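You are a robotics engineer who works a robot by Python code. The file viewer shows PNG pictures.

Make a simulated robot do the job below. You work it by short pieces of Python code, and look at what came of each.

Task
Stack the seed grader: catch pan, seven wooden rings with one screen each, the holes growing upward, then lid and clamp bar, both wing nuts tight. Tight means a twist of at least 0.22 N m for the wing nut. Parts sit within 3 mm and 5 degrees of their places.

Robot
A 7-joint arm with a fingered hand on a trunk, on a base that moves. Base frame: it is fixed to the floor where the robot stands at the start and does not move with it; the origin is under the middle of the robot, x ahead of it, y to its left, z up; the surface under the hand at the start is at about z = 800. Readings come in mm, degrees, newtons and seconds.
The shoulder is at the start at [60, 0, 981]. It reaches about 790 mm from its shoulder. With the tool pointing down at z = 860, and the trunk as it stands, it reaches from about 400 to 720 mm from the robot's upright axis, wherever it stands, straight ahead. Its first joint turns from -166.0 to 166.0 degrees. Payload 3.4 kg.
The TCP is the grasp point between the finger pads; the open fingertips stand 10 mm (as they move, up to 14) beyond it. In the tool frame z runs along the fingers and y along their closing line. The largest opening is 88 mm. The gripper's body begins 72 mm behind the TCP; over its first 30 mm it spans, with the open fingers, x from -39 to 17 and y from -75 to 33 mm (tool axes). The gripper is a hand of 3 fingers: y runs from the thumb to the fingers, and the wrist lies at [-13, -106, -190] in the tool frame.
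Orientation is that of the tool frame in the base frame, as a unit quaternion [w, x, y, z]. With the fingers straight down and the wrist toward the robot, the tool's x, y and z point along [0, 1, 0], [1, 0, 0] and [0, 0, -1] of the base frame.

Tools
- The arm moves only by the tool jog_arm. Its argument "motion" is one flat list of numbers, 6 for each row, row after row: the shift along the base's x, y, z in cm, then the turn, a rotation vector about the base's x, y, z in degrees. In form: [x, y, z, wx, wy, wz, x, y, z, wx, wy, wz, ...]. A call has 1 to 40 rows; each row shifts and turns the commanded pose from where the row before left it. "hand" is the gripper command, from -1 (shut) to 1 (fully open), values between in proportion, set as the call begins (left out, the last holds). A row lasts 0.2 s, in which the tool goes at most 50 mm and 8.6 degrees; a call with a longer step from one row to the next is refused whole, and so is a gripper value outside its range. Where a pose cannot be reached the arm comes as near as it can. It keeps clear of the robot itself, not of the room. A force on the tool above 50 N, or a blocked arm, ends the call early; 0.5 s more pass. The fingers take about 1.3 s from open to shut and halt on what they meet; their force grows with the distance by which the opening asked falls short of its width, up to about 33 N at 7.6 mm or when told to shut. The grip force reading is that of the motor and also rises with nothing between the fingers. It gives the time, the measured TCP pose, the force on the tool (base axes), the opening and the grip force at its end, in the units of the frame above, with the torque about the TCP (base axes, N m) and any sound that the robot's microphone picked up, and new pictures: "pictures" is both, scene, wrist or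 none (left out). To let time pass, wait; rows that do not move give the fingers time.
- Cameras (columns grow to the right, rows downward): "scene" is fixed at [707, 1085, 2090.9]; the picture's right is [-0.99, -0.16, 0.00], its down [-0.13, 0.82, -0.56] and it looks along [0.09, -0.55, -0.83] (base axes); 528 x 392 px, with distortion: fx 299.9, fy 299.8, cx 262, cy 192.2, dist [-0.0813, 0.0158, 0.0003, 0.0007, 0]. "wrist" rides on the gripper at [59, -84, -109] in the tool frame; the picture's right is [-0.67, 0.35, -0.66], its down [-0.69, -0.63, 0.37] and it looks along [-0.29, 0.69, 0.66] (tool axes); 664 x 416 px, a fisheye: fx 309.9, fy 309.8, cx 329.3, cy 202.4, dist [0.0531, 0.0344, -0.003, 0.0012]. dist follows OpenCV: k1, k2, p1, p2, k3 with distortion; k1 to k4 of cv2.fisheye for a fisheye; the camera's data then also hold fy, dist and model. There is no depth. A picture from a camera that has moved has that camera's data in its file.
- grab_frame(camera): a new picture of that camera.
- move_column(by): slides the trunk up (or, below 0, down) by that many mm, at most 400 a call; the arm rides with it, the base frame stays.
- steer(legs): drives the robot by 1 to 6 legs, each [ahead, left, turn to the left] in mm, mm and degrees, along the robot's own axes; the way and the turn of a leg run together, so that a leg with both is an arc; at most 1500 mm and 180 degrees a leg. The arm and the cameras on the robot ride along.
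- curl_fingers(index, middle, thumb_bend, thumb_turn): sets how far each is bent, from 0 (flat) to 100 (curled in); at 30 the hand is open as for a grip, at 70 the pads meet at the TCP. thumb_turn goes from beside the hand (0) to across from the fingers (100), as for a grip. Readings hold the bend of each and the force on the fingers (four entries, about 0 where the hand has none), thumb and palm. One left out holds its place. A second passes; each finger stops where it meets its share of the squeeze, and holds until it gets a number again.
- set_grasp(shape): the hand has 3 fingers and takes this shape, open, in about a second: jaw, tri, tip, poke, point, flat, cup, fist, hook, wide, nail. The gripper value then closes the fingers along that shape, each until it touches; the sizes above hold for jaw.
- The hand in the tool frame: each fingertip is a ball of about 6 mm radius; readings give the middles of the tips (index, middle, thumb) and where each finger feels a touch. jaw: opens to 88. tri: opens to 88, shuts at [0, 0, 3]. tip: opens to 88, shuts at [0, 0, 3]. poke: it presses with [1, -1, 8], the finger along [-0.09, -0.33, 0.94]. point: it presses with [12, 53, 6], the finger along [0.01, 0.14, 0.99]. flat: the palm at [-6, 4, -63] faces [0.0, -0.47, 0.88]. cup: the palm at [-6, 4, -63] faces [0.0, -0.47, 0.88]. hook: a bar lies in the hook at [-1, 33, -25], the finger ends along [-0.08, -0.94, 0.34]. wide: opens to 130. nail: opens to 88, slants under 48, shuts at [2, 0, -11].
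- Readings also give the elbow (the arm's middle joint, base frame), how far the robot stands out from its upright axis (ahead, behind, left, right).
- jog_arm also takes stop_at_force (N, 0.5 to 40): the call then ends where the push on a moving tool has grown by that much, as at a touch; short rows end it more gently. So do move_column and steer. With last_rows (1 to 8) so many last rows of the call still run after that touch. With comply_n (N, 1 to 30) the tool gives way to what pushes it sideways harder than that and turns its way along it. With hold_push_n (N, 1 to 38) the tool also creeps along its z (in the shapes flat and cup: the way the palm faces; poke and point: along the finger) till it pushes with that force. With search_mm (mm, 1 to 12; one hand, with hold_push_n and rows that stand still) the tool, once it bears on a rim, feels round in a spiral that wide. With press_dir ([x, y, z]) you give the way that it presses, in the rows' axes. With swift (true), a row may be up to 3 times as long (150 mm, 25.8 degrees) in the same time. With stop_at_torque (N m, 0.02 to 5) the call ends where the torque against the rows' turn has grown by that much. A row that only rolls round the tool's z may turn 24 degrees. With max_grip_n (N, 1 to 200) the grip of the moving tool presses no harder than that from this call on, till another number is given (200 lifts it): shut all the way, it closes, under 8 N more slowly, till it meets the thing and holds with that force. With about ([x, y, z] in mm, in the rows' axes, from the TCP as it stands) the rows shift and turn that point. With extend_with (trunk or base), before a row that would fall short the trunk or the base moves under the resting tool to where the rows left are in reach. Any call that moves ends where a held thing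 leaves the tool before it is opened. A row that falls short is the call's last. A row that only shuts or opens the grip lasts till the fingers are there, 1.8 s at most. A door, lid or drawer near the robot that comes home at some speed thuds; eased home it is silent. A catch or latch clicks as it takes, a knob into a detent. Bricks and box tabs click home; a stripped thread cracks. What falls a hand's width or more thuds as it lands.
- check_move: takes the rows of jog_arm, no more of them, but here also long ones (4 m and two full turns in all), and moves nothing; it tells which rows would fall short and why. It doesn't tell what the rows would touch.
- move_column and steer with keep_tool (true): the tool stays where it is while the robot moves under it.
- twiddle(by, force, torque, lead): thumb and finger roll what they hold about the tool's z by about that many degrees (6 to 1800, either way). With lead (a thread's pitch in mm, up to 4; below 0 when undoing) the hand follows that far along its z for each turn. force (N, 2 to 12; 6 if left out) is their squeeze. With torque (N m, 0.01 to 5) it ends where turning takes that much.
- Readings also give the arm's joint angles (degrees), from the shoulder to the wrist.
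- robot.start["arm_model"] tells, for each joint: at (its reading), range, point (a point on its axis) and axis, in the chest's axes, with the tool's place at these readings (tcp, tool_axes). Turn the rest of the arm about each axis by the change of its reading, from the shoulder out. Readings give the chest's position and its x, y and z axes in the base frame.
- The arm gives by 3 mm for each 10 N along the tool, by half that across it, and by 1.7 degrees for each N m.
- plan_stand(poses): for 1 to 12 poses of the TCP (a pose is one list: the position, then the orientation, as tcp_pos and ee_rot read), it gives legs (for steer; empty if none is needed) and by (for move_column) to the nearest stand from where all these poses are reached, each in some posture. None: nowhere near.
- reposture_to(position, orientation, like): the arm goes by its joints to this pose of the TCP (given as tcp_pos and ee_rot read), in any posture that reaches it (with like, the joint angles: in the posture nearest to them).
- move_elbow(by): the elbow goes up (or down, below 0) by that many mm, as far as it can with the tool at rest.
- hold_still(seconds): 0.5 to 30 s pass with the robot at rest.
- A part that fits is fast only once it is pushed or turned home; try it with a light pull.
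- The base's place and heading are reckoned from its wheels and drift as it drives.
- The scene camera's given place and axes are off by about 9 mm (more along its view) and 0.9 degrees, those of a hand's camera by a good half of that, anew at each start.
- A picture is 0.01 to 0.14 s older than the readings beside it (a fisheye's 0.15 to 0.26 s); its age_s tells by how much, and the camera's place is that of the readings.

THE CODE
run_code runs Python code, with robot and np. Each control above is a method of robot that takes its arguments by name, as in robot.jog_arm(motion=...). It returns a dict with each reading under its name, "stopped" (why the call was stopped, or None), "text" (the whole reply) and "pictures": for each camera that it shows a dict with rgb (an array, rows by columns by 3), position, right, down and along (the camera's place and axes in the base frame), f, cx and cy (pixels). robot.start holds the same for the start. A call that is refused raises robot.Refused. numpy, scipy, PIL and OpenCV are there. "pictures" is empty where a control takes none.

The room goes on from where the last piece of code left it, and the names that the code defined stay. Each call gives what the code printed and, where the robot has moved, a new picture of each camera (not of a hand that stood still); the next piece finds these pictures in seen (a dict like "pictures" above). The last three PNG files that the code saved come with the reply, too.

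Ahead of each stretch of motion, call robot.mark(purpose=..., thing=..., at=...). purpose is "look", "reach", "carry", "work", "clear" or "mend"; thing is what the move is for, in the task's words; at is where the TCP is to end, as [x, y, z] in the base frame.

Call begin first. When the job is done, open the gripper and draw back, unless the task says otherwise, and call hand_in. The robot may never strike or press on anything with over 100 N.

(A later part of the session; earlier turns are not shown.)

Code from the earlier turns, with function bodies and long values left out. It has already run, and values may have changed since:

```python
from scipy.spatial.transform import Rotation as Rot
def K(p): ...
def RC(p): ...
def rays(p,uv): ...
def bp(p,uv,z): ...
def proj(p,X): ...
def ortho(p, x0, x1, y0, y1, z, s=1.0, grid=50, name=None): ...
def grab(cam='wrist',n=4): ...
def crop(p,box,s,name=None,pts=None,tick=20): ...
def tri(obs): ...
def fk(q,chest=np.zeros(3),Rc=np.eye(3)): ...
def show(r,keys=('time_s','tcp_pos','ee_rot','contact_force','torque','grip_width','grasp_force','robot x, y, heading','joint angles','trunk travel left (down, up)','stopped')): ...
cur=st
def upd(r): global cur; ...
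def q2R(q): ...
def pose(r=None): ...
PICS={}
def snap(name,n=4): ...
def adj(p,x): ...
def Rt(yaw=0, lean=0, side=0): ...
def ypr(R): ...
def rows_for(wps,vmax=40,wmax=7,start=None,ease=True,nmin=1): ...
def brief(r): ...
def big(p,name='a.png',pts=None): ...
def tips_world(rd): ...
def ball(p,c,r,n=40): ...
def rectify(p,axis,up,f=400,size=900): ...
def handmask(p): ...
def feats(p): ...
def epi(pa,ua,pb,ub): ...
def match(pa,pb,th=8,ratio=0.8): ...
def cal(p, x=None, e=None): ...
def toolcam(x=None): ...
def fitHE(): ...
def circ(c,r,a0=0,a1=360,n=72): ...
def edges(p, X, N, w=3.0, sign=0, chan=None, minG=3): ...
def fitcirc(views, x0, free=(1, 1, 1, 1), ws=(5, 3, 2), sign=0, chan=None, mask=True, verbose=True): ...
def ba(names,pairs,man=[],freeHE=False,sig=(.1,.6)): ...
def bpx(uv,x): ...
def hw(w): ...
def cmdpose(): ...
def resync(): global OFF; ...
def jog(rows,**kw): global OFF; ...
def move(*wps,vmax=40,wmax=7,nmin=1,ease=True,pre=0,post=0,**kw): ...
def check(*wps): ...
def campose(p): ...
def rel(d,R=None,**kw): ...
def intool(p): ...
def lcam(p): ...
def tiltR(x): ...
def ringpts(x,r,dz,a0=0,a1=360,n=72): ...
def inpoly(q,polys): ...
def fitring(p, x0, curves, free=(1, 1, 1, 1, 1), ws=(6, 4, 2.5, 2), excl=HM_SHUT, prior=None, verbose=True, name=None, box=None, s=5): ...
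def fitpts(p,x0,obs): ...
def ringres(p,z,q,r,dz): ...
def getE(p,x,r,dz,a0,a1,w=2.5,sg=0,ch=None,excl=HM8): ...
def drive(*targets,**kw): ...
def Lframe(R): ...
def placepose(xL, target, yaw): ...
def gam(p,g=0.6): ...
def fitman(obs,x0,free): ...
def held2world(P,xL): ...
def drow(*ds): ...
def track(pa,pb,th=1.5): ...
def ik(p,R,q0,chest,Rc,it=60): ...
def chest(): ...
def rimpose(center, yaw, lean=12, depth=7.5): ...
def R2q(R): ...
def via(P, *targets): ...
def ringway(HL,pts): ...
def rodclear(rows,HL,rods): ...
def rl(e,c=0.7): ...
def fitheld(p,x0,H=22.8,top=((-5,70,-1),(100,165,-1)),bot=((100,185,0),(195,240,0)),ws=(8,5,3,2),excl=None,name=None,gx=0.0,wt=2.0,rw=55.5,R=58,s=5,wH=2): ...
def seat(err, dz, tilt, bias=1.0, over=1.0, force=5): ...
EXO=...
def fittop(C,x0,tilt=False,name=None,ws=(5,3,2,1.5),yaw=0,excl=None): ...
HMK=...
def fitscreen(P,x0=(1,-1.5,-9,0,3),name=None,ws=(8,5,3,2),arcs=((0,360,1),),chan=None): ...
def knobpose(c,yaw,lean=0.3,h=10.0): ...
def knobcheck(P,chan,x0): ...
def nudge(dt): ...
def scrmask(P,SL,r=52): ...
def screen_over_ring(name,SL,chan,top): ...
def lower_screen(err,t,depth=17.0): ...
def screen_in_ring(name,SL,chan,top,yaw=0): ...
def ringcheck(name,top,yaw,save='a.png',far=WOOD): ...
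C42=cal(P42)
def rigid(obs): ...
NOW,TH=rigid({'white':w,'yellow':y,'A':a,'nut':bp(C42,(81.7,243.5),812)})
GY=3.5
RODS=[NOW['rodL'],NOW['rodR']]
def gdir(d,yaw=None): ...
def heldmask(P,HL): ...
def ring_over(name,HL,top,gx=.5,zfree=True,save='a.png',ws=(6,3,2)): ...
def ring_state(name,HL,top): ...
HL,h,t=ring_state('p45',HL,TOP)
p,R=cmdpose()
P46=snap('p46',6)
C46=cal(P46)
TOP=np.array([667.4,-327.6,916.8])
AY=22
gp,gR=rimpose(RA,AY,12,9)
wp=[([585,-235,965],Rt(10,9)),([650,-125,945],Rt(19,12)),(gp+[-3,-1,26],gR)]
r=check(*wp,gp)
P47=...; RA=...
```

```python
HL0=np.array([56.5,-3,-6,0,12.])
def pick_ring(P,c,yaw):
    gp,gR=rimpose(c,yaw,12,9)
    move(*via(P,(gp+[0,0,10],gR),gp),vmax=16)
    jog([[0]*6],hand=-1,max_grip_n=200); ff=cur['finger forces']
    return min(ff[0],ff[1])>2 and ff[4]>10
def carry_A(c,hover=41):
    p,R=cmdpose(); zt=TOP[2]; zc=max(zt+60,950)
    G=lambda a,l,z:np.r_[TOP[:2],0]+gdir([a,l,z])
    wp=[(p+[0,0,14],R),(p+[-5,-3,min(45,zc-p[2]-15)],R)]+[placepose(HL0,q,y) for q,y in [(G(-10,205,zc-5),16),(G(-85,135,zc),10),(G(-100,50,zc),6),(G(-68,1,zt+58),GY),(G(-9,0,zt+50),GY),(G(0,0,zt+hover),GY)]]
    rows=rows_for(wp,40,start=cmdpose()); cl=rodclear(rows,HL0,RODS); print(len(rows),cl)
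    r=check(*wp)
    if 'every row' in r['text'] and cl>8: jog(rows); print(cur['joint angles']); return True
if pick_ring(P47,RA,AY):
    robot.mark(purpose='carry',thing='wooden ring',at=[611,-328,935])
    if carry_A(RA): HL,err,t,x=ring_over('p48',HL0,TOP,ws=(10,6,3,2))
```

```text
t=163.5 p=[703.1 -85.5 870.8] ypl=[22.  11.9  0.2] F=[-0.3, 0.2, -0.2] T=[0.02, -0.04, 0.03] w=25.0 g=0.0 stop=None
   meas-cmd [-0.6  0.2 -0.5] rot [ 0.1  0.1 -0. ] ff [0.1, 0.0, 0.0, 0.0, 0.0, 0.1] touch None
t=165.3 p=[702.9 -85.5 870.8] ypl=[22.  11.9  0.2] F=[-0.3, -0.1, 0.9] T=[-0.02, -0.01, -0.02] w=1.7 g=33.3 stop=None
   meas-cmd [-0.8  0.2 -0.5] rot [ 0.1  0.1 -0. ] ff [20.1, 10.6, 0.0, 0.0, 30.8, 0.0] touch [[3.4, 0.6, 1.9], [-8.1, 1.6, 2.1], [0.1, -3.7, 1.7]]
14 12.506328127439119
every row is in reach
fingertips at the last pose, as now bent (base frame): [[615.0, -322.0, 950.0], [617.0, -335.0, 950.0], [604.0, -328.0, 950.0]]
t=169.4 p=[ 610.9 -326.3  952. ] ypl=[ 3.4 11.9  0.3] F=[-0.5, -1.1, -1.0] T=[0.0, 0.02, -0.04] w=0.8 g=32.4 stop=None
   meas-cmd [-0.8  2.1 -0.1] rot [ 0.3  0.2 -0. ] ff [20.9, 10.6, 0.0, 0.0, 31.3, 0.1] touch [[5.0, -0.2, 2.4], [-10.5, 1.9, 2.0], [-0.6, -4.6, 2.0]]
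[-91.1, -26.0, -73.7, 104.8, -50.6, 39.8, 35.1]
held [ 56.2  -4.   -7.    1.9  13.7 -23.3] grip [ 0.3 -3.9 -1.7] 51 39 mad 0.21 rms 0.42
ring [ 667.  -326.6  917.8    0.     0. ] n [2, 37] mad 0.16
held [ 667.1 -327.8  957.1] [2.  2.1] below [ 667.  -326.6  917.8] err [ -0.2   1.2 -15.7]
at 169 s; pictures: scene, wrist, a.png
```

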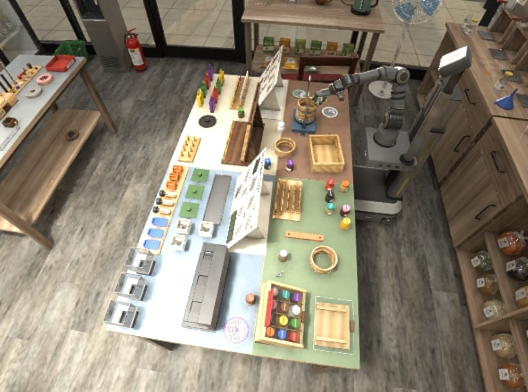

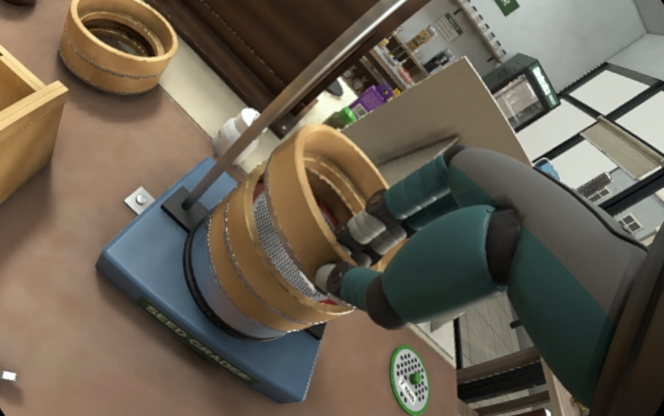

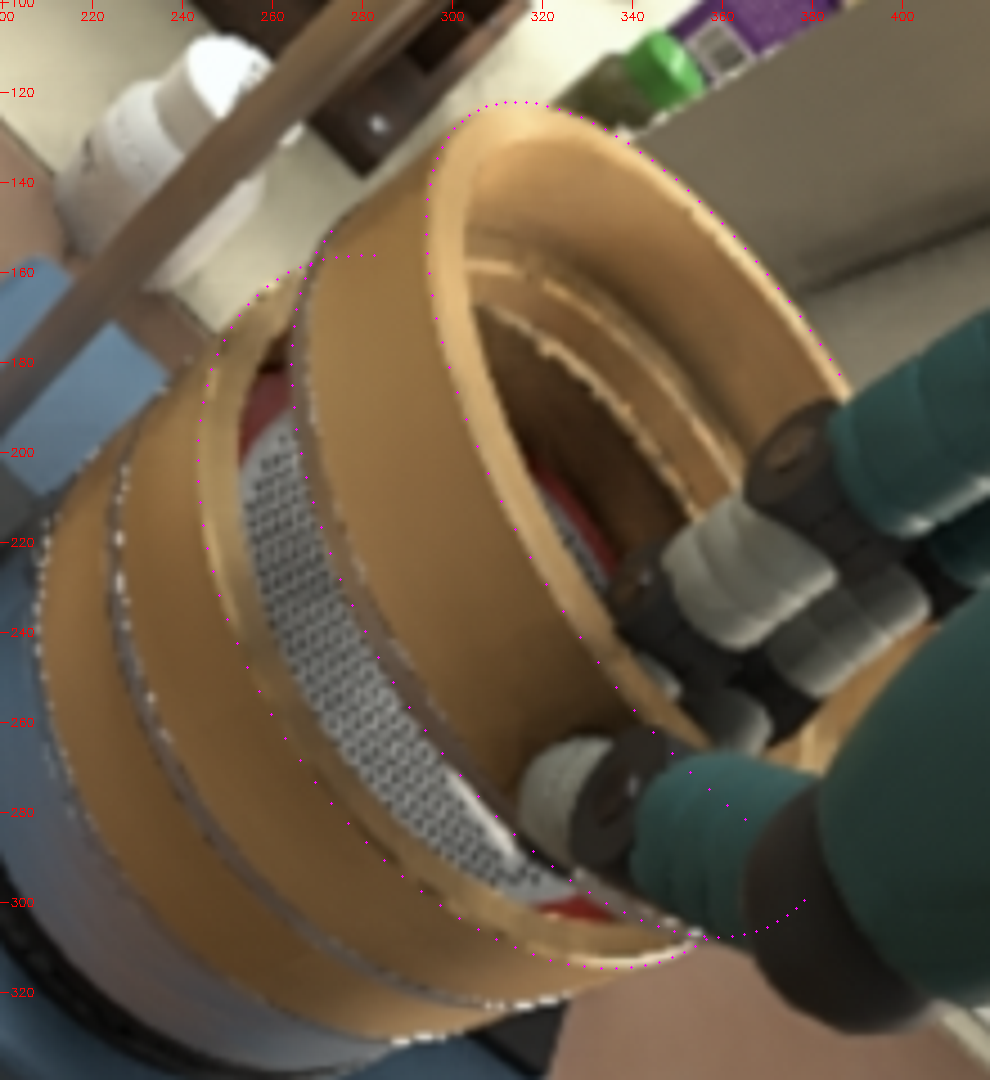

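```python
def gripx():
    f=np.array(cur['fingertips']); t=cur.get('touch'); g=((f[0,1]+f[1,1])/2+f[2,1])/2
    if t and all(t): g=(g+((t[0][1]+t[1][1])/2+t[2][1])/2)/2
    return g+0.3
def ring_target(P,HL,below,h,tilt=0.,dx=0.):
    # TCP pose (frame of P) with the foot's middle over 'below', h above its seat, far side low by tilt
    p,R=campose(P); RL=Lframe(R); Rr=RL@tiltR(HL); foot=p+RL@HL[:3]+Rr@[0,0,-26]
    n=Rr@[0,0,1]; nt=gdir([np.sin(np.radians(tilt)),0,np.cos(np.radians(tilt))])
    ax=np.cross(n,nt); D=Rot.from_rotvec(ax).as_matrix()
    ft=np.array(below)+gdir([dx,0,23.7-26+h])
    return ft+D@(p-foot),D
def steps(P,targets):
    p,R=campose(P); rows=[]; Dp=np.eye(3)
    for t,D in targets:
        rows.append([*((t-p)/10),*Rot.from_matrix(D@Dp.T).as_rotvec(degrees=True)]); p=t; Dp=D
    print(np.round(rows,2).tolist()); return rows
print(gripx()); HL=fitheld(PICS['p48'],HL,ws=(3,2),gx=gripx()); print(held2world(PICS['p48'],HL))
P=PICS['p48']
jog(steps(P,[ring_target(P,HL,x,12,1.5,-.7),ring_target(P,HL,x,7.5,1.5,-.7)]))
HL,err,t,x2=ring_over('p49',HL,x,gx=gripx())
```

```text
-1.3499999999999999
held [ 54.4  -3.8  -5.5   1.7  14.  -23. ] grip [-1.4 -3.7  0.2] 50 42 mad 0.18 rms 0.37
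(array([ 665.1, -327.7,  958.3]), array([1.8, 2.3]))
[[0.19, 0.09, -0.57, -1.9, -0.84, 0.05], [0.0, 0.0, -0.45, 0.0, 0.0, 0.0]]
t=170.3 p=[ 613.2 -325.7  943.2] ypl=[ 3.7 12.5 -1.7] F=[-0.3, 0.3, -0.1] T=[-0.02, 0.04, 0.01] w=0.8 g=33.0 stop=None
   meas-cmd [-0.4  1.8  1.3] rot [ 0.3  0.3 -0.2] ff [20.7, 10.9, 0.0, 0.0, 31.4, 0.1] touch [[5.1, 0.6, 2.5], [-9.9, 1.6, 2.5], [-0.8, -5.0, 1.3]]
held [ 54.3  -4.5  -5.3   1.4  13.9 -23. ] grip [-1.5 -4.5  0.3] 51 39 mad 0.19 rms 0.38
ring [ 668.3 -326.7  917.9    0.     0. ] n [0, 28] mad 0.1
held [ 668.2 -327.2  949.7] [-0.4  1.4] below [ 668.3 -326.7  917.9] err [ 0.1  0.5 -8.1]
at 170 s; pictures: scene, wrist, a.png
```

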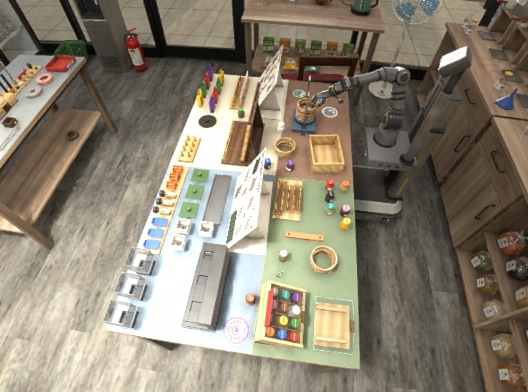

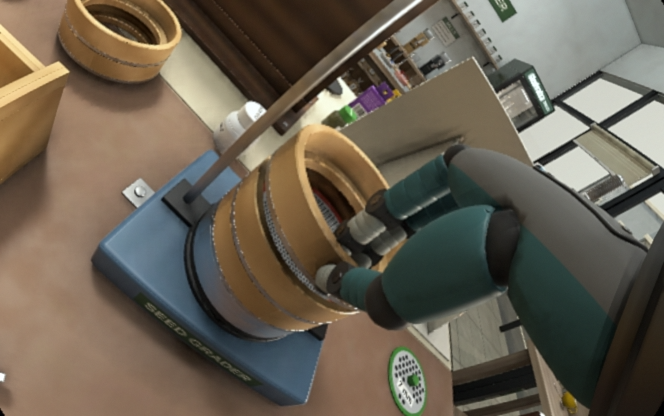

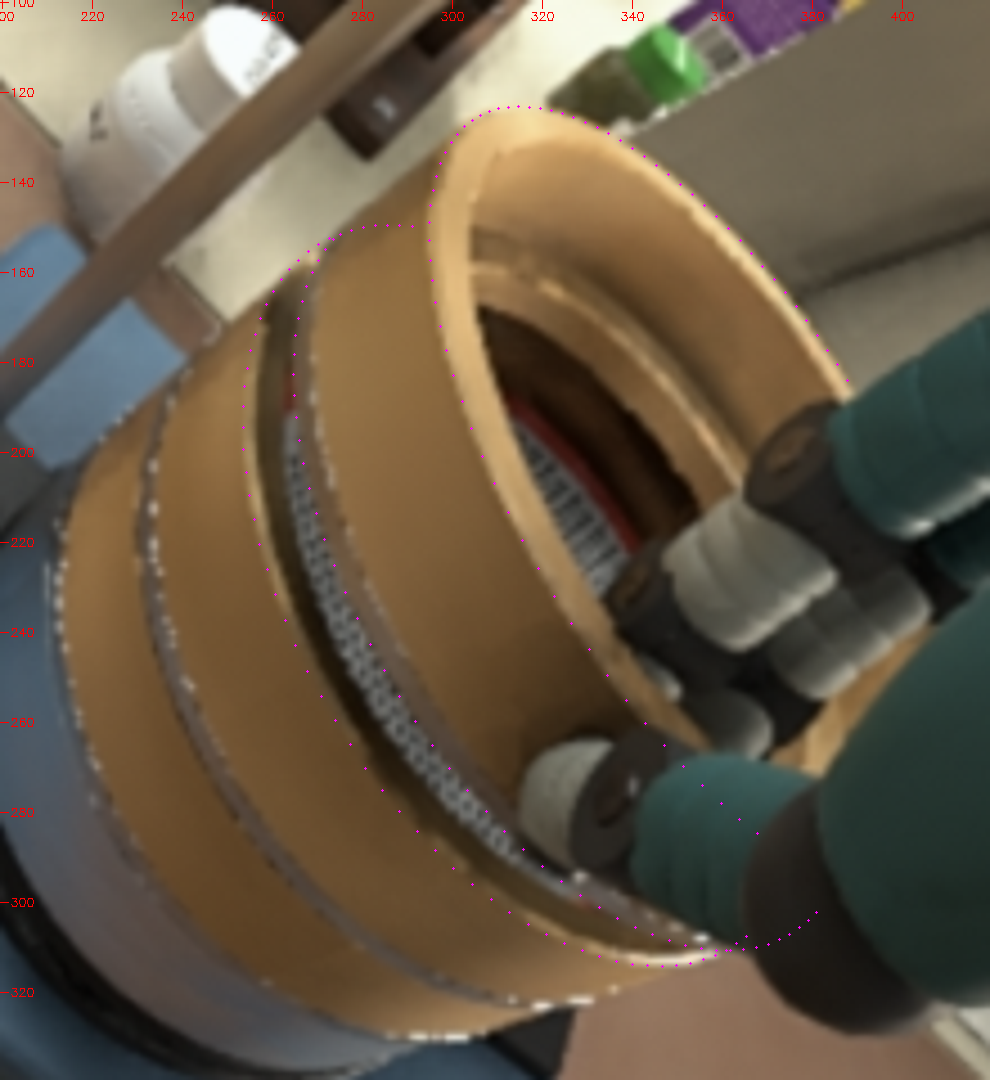

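```python
P=PICS['p49']
jog(steps(P,[ring_target(P,HL,x2,5.5,1.4,-.3),ring_target(P,HL,x2,3,1.2,0),ring_target(P,HL,x2,1,.6,0),ring_target(P,HL,x2,-.7,0,0)]),stop_at_force=4)
def ring_state(name,HL,top):
    P=snap(name,6); HL=fitheld(P,HL,ws=(5,3,2),gx=gripx()); h,t=held2world(P,HL); print('held',h,t,'above seat',h[2]-top[2]-23.7)
    crop(P,(200,100,420,340),4.5,'a.png'); return HL,h,t
HL,h,t=ring_state('p50',HL,TOP)
```

```text
[[0.05, 0.06, -0.25, 0.28, 0.04, -0.01], [0.02, 0.0, -0.27, 0.01, -0.2, 0.0], [-0.02, -0.0, -0.26, 0.04, -0.6, 0.0], [-0.02, -0.0, -0.23, 0.04, -0.6, 0.0]]
t=172.0 p=[ 613.4 -324.4  933.2] ypl=[ 3.7 13.8 -1.6] F=[0.0, -0.2, 1.3] T=[-0.02, 0.01, -0.04] w=0.8 g=33.5 stop=stopped in row 4: the force on the tool changed by as much as was asked; the commanded pose now lies on the row's line, as far along as the tool got
   meas-cmd [-0.5  2.5  1.3] rot [ 0.1  0.3 -0.2] ff [20.8, 11.2, 0.0, 0.0, 32.1, 0.0] touch [[4.7, 1.3, 2.2], [-9.9, 2.0, 2.1], [-0.2, -4.0, 1.8]]
time_s: 172.0
tcp_pos: [613.4, -324.4, 933.2]
ee_rot: [0.092, 0.68, 0.723, 0.078]
contact_force: [0.0, -0.2, 1.3]
torque: [-0.02, 0.01, -0.04]
grip_width: 0.8
grasp_force: 33.5
shape: wide
bend: [71.0, 71.0, 67.0, 100.0]
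finger forces: [20.8, 11.2, 0.0, 0.0, 32.1, 0.0]
fingertips: [[5.1, 3.7, 3.5], [-10.0, 5.4, 3.5], [-0.5, -7.4, 0.3]]
touch: [[4.7, 1.3, 2.2], [-9.9, 2.0, 2.1], [-0.2, -4.0, 1.8]]
joint angles: [-89.1, -22.4, -74.3, 109.2, -53.3, 33.4, 39.1]
elbow: [176.2, -455.8, 1125.2]
joints allow a turn about the tool's z of: [130.0, -120.0]
trunk travel left (down, up): [-355.0, 235.0]
robot x, y, heading: [81.9, -374.8, 3.3]
stands out: [567.0, 269.0, 278.0, 268.0]
chest position: [81.1, -369.1, 882.0]
chest axes: [[0.9985, 0.0542, 0.0005], [-0.0542, 0.9985, -0.0004], [-0.0005, 0.0003, 1.0]]
stopped in row 4: the force on the tool changed by as much as was asked; the commanded pose now lies on the row's line, as far along as the tool got
held [ 54.7  -5.3  -5.    0.9  13.5 -23.1] grip [-1.1 -5.3  0.2] 52 34 mad 0.18 rms 0.42
held [ 667.9 -327.9  941.3] [-0.6 -0.3] above seat 0.8332620286467325
at 172 s; pictures: scene, wrist, a.png
```

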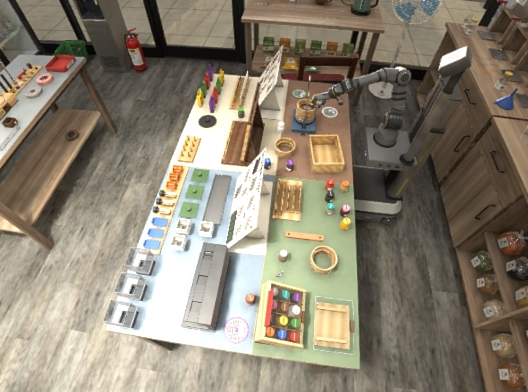

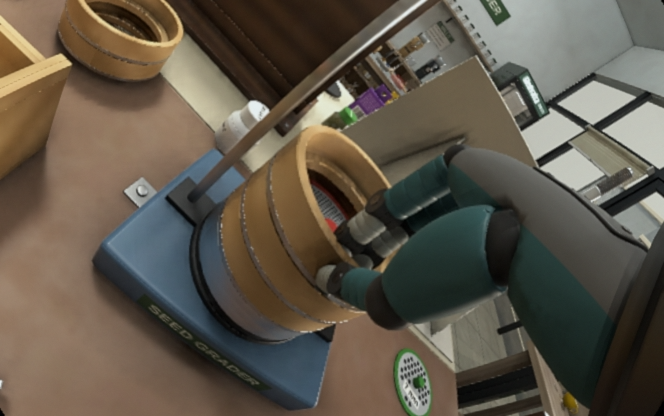

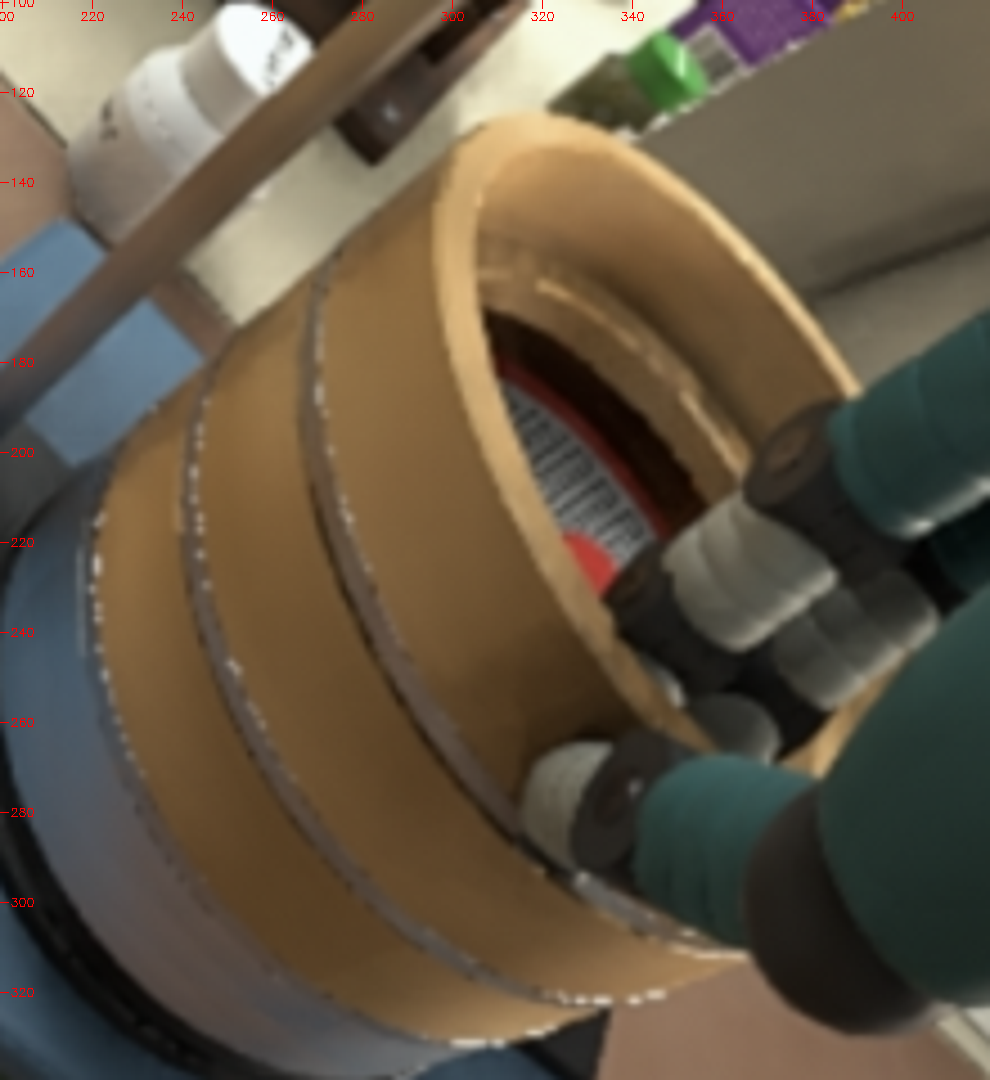

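```python
TOP=np.array([667.6,-327.4,940.7])
CH={'white':None,'blue':(-.5,-.5,1),'yellow':(.5,.5,-1),'green':(-.5,1,-.5),'purple':(.5,-1,.5)}
def go_screen(col,yaw,mid,label):
    gp,gR=knobpose([*NOW[col],803.4],yaw)
    robot.mark(purpose='reach',thing=label,at=gp.tolist())
    p,R=cmdpose()
    wp=[(p+[0,0,20],R),(p+gdir([-22,-8,32]),Rt(GY,8))]+mid+[(gp+[0,0,50],gR),(gp+[0,0,22],gR)]
    r=check(*wp,gp)
    if 'every row' not in r['text']: return None
    move(*wp,vmax=42,pre=2,hand=hw(25)); print(cur['joint angles'])
    P=snap('s_'+col,6); C=cal(P)
    x=fitring(C,[*NOW[col],803.4,0,0],[(44,0,0,360,1,CH[col])],free=(1,1,0,0,0),excl=EXO,ws=(8,5,3),verbose=False)
    x=fitring(C,x,[(44,0,0,360,1,CH[col])],free=(1,1,1,0,0),excl=EXO,ws=(3,2),name='a.png')
    return P,x
P,xs=go_screen('white',-8,[([545,-385,935],Rt(-3,3))],'2 mm screen')
```

```text
every row is in reach
fingertips at the last pose, as now bent (base frame): [[518.0, -457.0, 811.0], [517.0, -472.0, 811.0], [507.0, -461.0, 813.0]]
t=175.6 p=[ 512.4 -462.8  834.2] ypl=[-7.7 -0.1 -0.2] F=[0.5, 0.5, 0.1] T=[-0.01, -0.03, 0.02] w=25.5 g=0.0 stop=None
   meas-cmd [-1.3 -2.4 -1.2] rot [-0.2  0.4  0.3] ff [0.0, 0.0, 0.0, 0.0, 0.0, 0.1] touch None
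[-63.2, -39.2, -69.4, 127.7, -59.8, 40.0, 35.6]
ring [ 513.7 -461.3  802.6    0.     0. ] n [112] mad 0.1
at 176 s; pictures: scene, wrist, a.png
```

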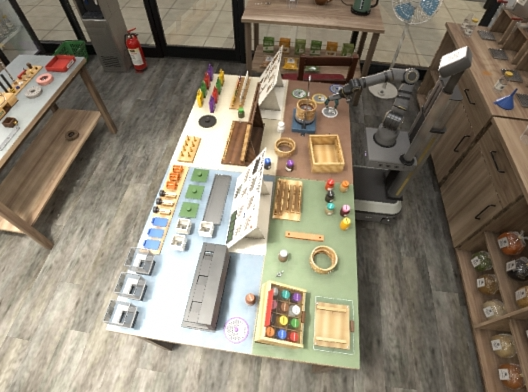

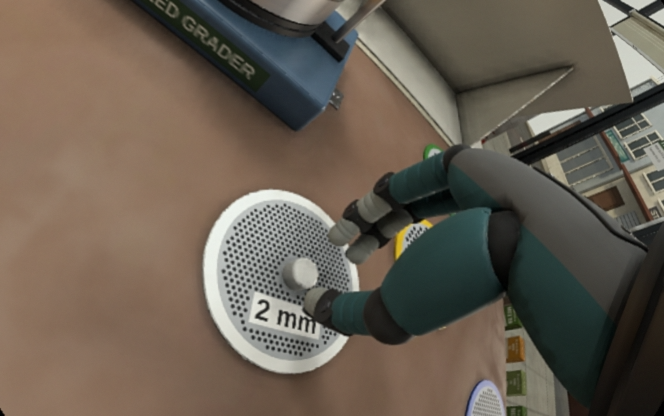

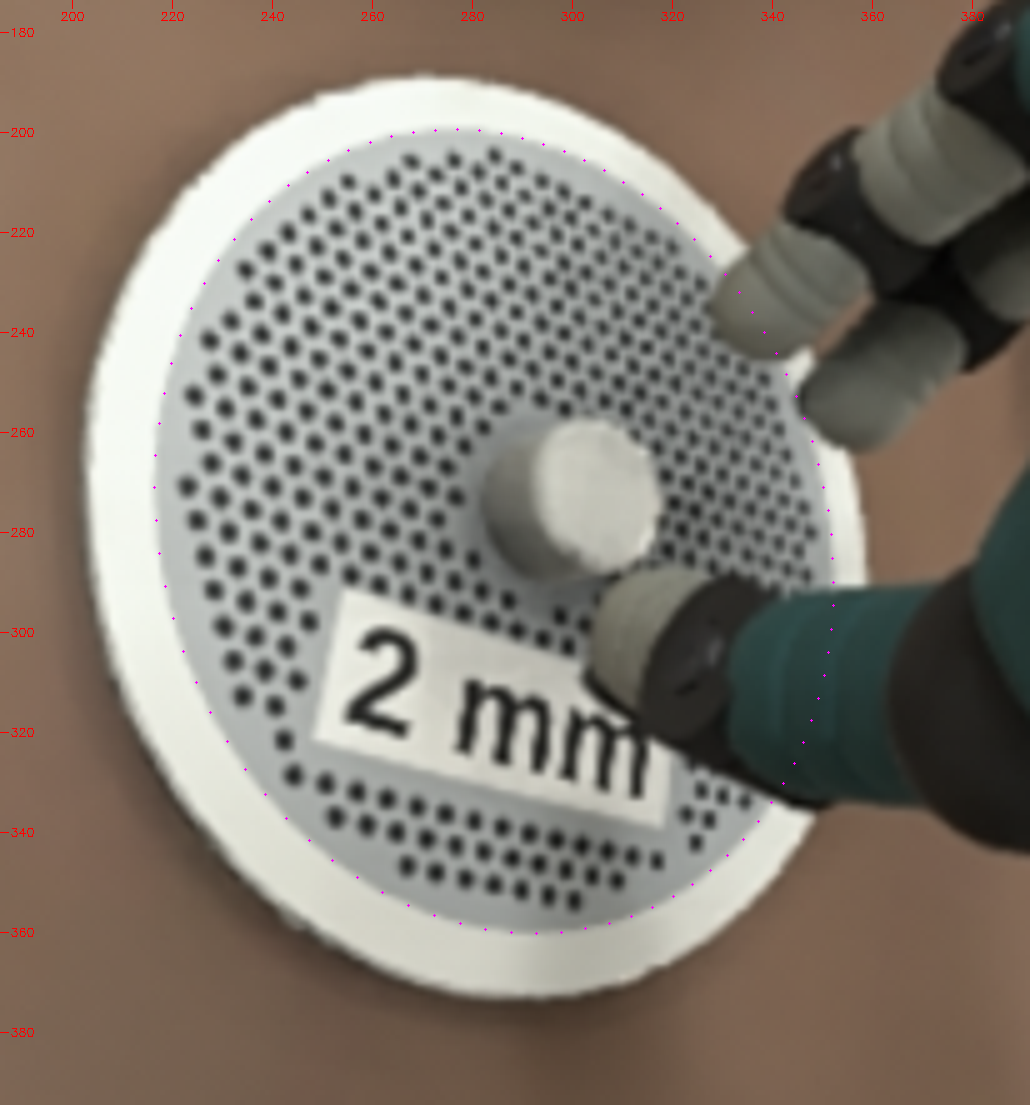

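```python
KT=np.array([-0.7,0.3,10.3])
def pick_screen(P,xs,yaw,col,grip=18):
    R=Rt(yaw,0.3); gp=np.array(xs[:3])-R@(KT+[0,0,.7])
    move(*via(P,(gp+[0,0,8],R),gp),vmax=14)
    Q=snap('k_'+col,6); x,k=knobcheck(Q,CH[col],xs); d=k-KT
    if abs(d[0])>1.0 or abs(d[1])>2.0 or d[2]>1.2 or cur['contact_force'][2]>3:
        if cur['contact_force'][2]>3: d[2]=min(d[2],-0.3*cur['contact_force'][2])
        nudge(d)
    jog([[0]*6],hand=-1,max_grip_n=grip); ff=cur['finger forces']; print(cur['fingertips'])
    return min(ff[0],ff[1])>1.5
SL0=np.array([1,-1.5,-9.3,0,2.])
def carry_screen(col,mid):
    p,R=cmdpose(); zt=TOP[2]
    G=lambda a,l,z:np.r_[TOP[:2],0]+gdir([a,l,z])
    wp=[(p+[0,0,18],R)]+[placepose(SL0,q,y) for q,y in mid+[(G(-125,-25,zt+22),0),(G(-70,0,zt+32),GY),(G(-8,0,zt+24),GY),(G(0,0,zt+11),GY)]]
    rows=rows_for(wp,42,start=cmdpose()); cl=rodclear(rows,SL0,RODS)+8; print(len(rows),cl)
    r=check(*wp)
    if 'every row' in r['text'] and cl>10: jog(rows); print(cur['joint angles']); return True
if pick_screen(P,xs,-8,'white'):
    robot.mark(purpose='carry',thing='2 mm screen',at=[667,-327,933])
    if carry_screen('white',[([520,-425,890],-5)]):
        SL,err,t,x=screen_over_ring('p51',SL0,None,TOP)
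```

```text
t=176.7 p=[ 515.6 -457.5  815.3] ypl=[-7.7 -0.1 -0.2] F=[0.2, 0.9, 0.6] T=[-0.02, 0.0, 0.02] w=25.5 g=0.0 stop=None
   meas-cmd [1.2 0.3 0.6] rot [-0.2  0.4  0.3] ff [0.1, 0.0, 0.1, 0.0, 0.1, 0.0] touch None
screen [ 514.4 -462.4  802.6] in tool [-2.2 -0.9 12.8] [[4.9, 18.2, 2.4], [-9.9, 18.6, 2.9], [0.4, -19.1, 1.9]]
t=177.3 p=[ 513.7 -460.7  813.6] ypl=[-7.7  0.  -0.2] F=[-0.9, -0.6, 2.0] T=[0.0, -0.03, -0.01] w=25.6 g=0.1 stop=None
   meas-cmd [ 0.6 -1.6  1.5] rot [-0.1  0.3  0.3] ff [0.2, 0.0, 0.0, 0.1, 1.6, 0.0] touch [None, None, [2.4, -22.3, 9.7]]
t=178.2 p=[ 513.9 -460.6  814.1] ypl=[-7.7  0.  -0.2] F=[-0.6, -0.6, 4.7] T=[0.02, -0.02, 0.02] w=8.3 g=1.0 stop=None
   meas-cmd [ 0.8 -1.5  2. ] rot [-0.1  0.3  0.3] ff [2.0, 0.8, 0.0, 0.1, 4.0, 0.0] touch [[5.3, 10.3, 7.0], [-4.6, 6.5, 4.5], [2.7, -13.3, 7.7]]
[[5.1, 12.1, 4.2], [-9.7, 8.8, 4.0], [-0.3, -13.3, 3.5]]
at 178 s; pictures: scene, wrist
```

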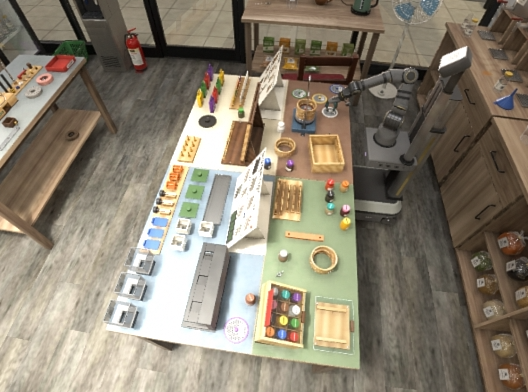

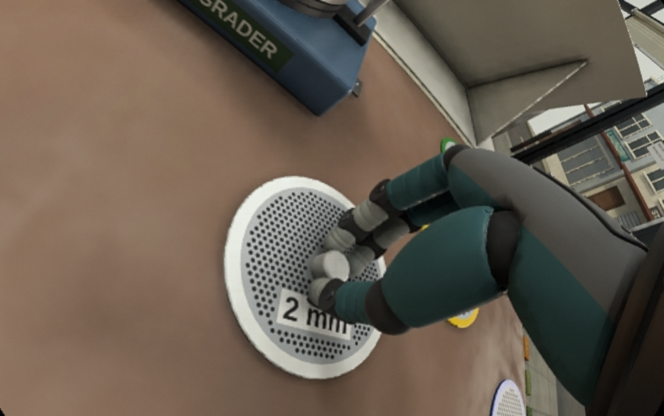

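```python
jog([[0,0,.13,0,0,0],[0]*6,[0]*6],hand=-1); print(cur['fingertips'])
Q=snap('k2',6); SLq=fitscreen(Q,SL0,chan=None,ws=(6,3,2),name='a.png')
```

```text
t=179.0 p=[ 512.4 -459.7  813.4] ypl=[-7.7  0.1 -0.1] F=[0.2, 0.0, 0.6] T=[0.03, 0.0, 0.0] w=7.0 g=18.0 stop=None
   meas-cmd [-0.7 -0.6 -0. ] rot [-0.   0.2  0.3] ff [13.0, 4.1, 0.1, 0.1, 16.2, 0.0] touch [[4.0, 9.3, 3.9], [-5.7, 4.9, 2.6], [-0.3, -7.3, 1.7]]
[[5.3, 11.2, 4.3], [-10.9, 7.2, 2.4], [0.0, -9.7, 2.0]]
ring [  2.7  -3.4 -15.   -2.8   0.6] n [88] mad 0.2
at 179 s; pictures: scene, wrist, a.png
```

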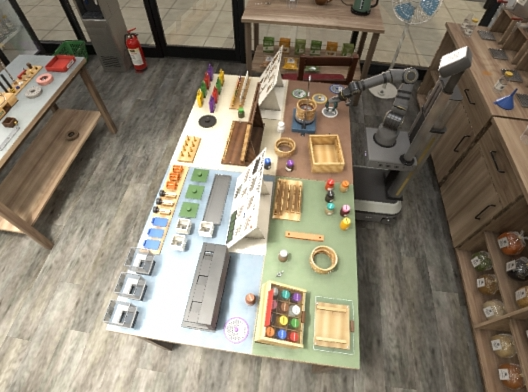

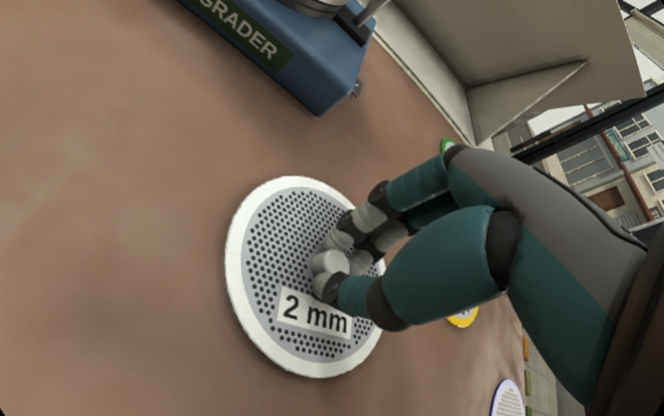

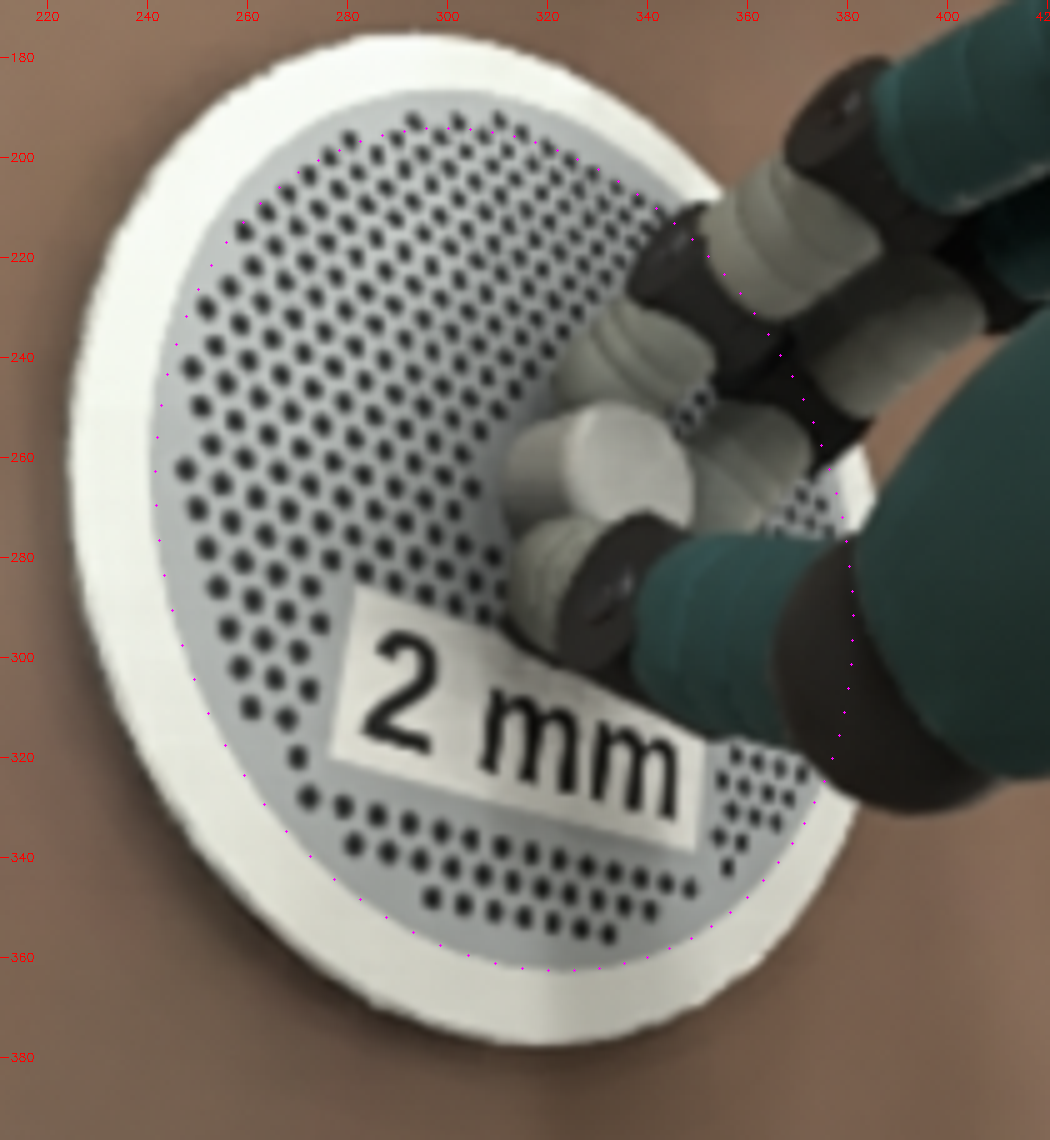

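```python
robot.mark(purpose='carry',thing='2 mm screen',at=[667,-327,933])
ok=carry_screen('white',[([520,-425,890],-5)])
print(ok,cur['finger forces'],cur['fingertips'])
P=snap('w_over',6)
print(CH)
```

```text
10 20.687467838051617
every row is in reach
fingertips at the last pose, as now bent (base frame): [[677.0, -321.0, 958.0], [674.0, -336.0, 959.0], [657.0, -327.0, 959.0]]
t=181.6 p=[ 663.9 -326.3  962.6] ypl=[ 3.5  1.8 -0.2] F=[-0.1, 0.3, -0.8] T=[-0.01, 0.02, 0.02] w=6.5 g=17.8 stop=None
   meas-cmd [-2.4 -1.1  2. ] rot [-0.2  0.2 -0. ] ff [14.8, 6.9, 0.1, 0.1, 16.9, 0.0] touch [[1.8, 9.3, 4.1], [-7.3, 4.1, 3.5], [0.5, -7.1, 1.9]]
[-129.3, -32.5, -103.8, 76.5, -46.4, 58.0, 23.9]
True [14.8, 6.9, 0.1, 0.1, 16.9, 0.0] [[4.1, 12.6, 4.1], [-10.0, 6.4, 2.2], [1.1, -10.4, 2.3]]
{'white': None, 'blue': (-0.5, -0.5, 1), 'yellow': (0.5, 0.5, -1), 'green': (-0.5, 1, -0.5), 'purple': (0.5, -1, 0.5)}
at 182 s; pictures: scene, wrist
```

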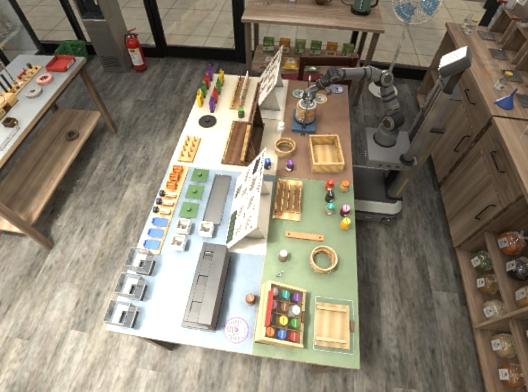

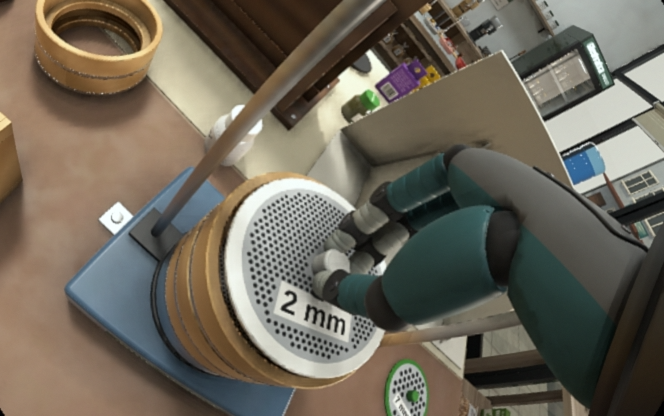

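```python
P=PICS['w_over']
print(SL0)
SL=fitscreen(P,(0,0,-9.5,0,1),ws=(3,2,2),name='b.png')
SLo=fitring(lcam(P),SL,[(50.2,0,0,360,-1)],excl=HMK,ws=(3,2),name='c.png',prior=(np.array([1,-1.5,-9,0,3]),np.array([2,2,2,10,10])))
print(SL,SLo)
```

```text
[ 1.  -1.5 -9.3  0.   2. ]
ring [ 1.  -0.3 -9.4 -2.   2.5] n [99] mad 0.08
ring [ 0.2  0.2 -9.3 -2.5  1.9] n [103] mad 0.21
[ 1.  -0.3 -9.4 -2.   2.5] [ 0.2  0.2 -9.3 -2.5  1.9]
at 182 s; pictures: b.png, c.png
```

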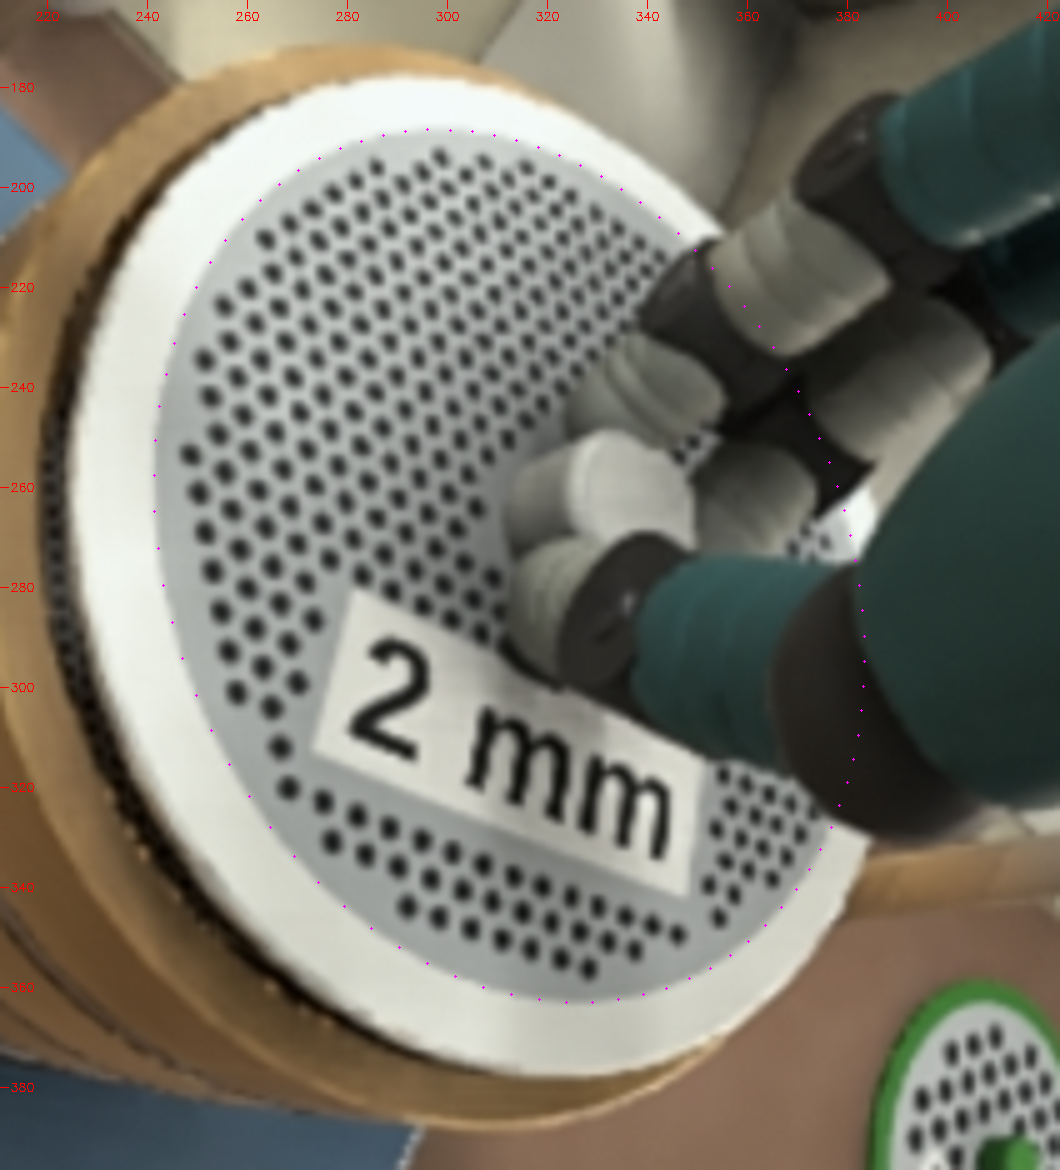

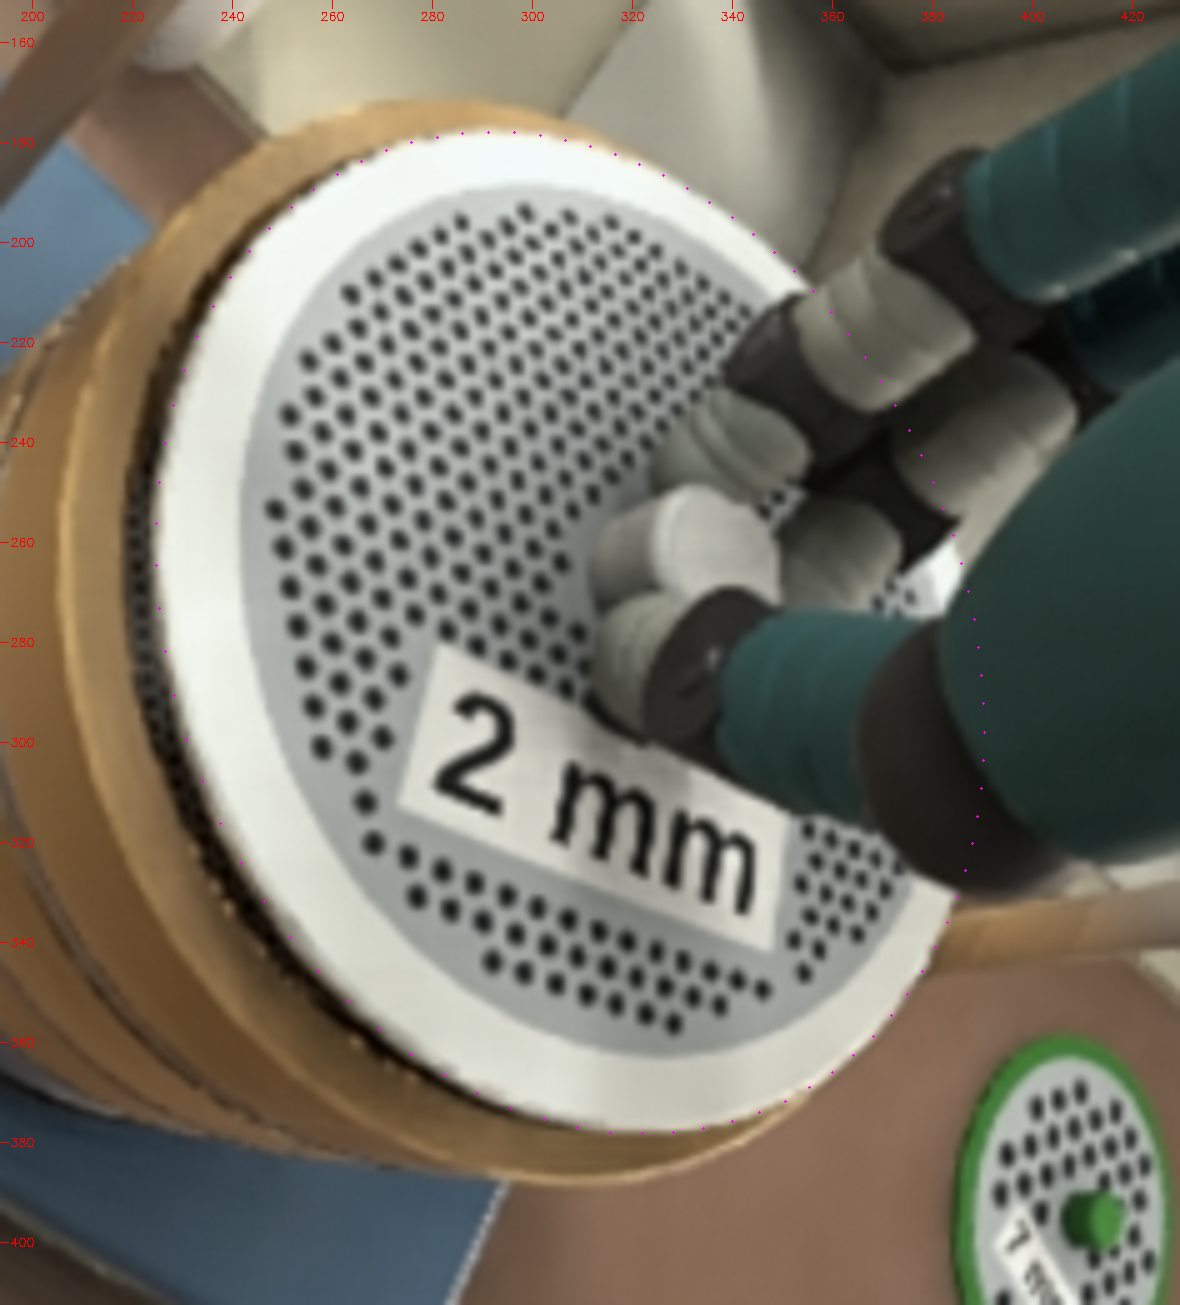

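```python
def ring_under(P,SL,top,name='a.png'):
    C=cal(P); h,t=held2world(P,SL)
    cv=[(58,0,55,80,0),(58,0,100,250,-1)]
    x=fitring(C,[*top,0,0],cv,free=(1,1,0,0,0),excl=scrmask(P,SL)+HMK,ws=(6,4,2),verbose=False)
    x=fitring(C,x,cv,free=(1,1,1,0,0),excl=scrmask(P,SL)+HMK,ws=(3,2),name=name,box=(170,130,420,410),prior=(x,np.array([5,5,.3,1,1])))
    print('held',h,t,'ring',x[:3],'err',x[:3]-h); return x[:3]-h,t,x[:3]
err,t,x=ring_under(P,SL,TOP)
```

```text
ring [ 668.1 -328.9  941.8    0.     0. ] n [10, 55] mad 0.21
held [ 665.3 -327.8  953.1] [-2.2  0.6] ring [ 668.1 -328.9  941.8] err [  2.8  -1.  -11.4]
at 182 s; pictures: a.png
```

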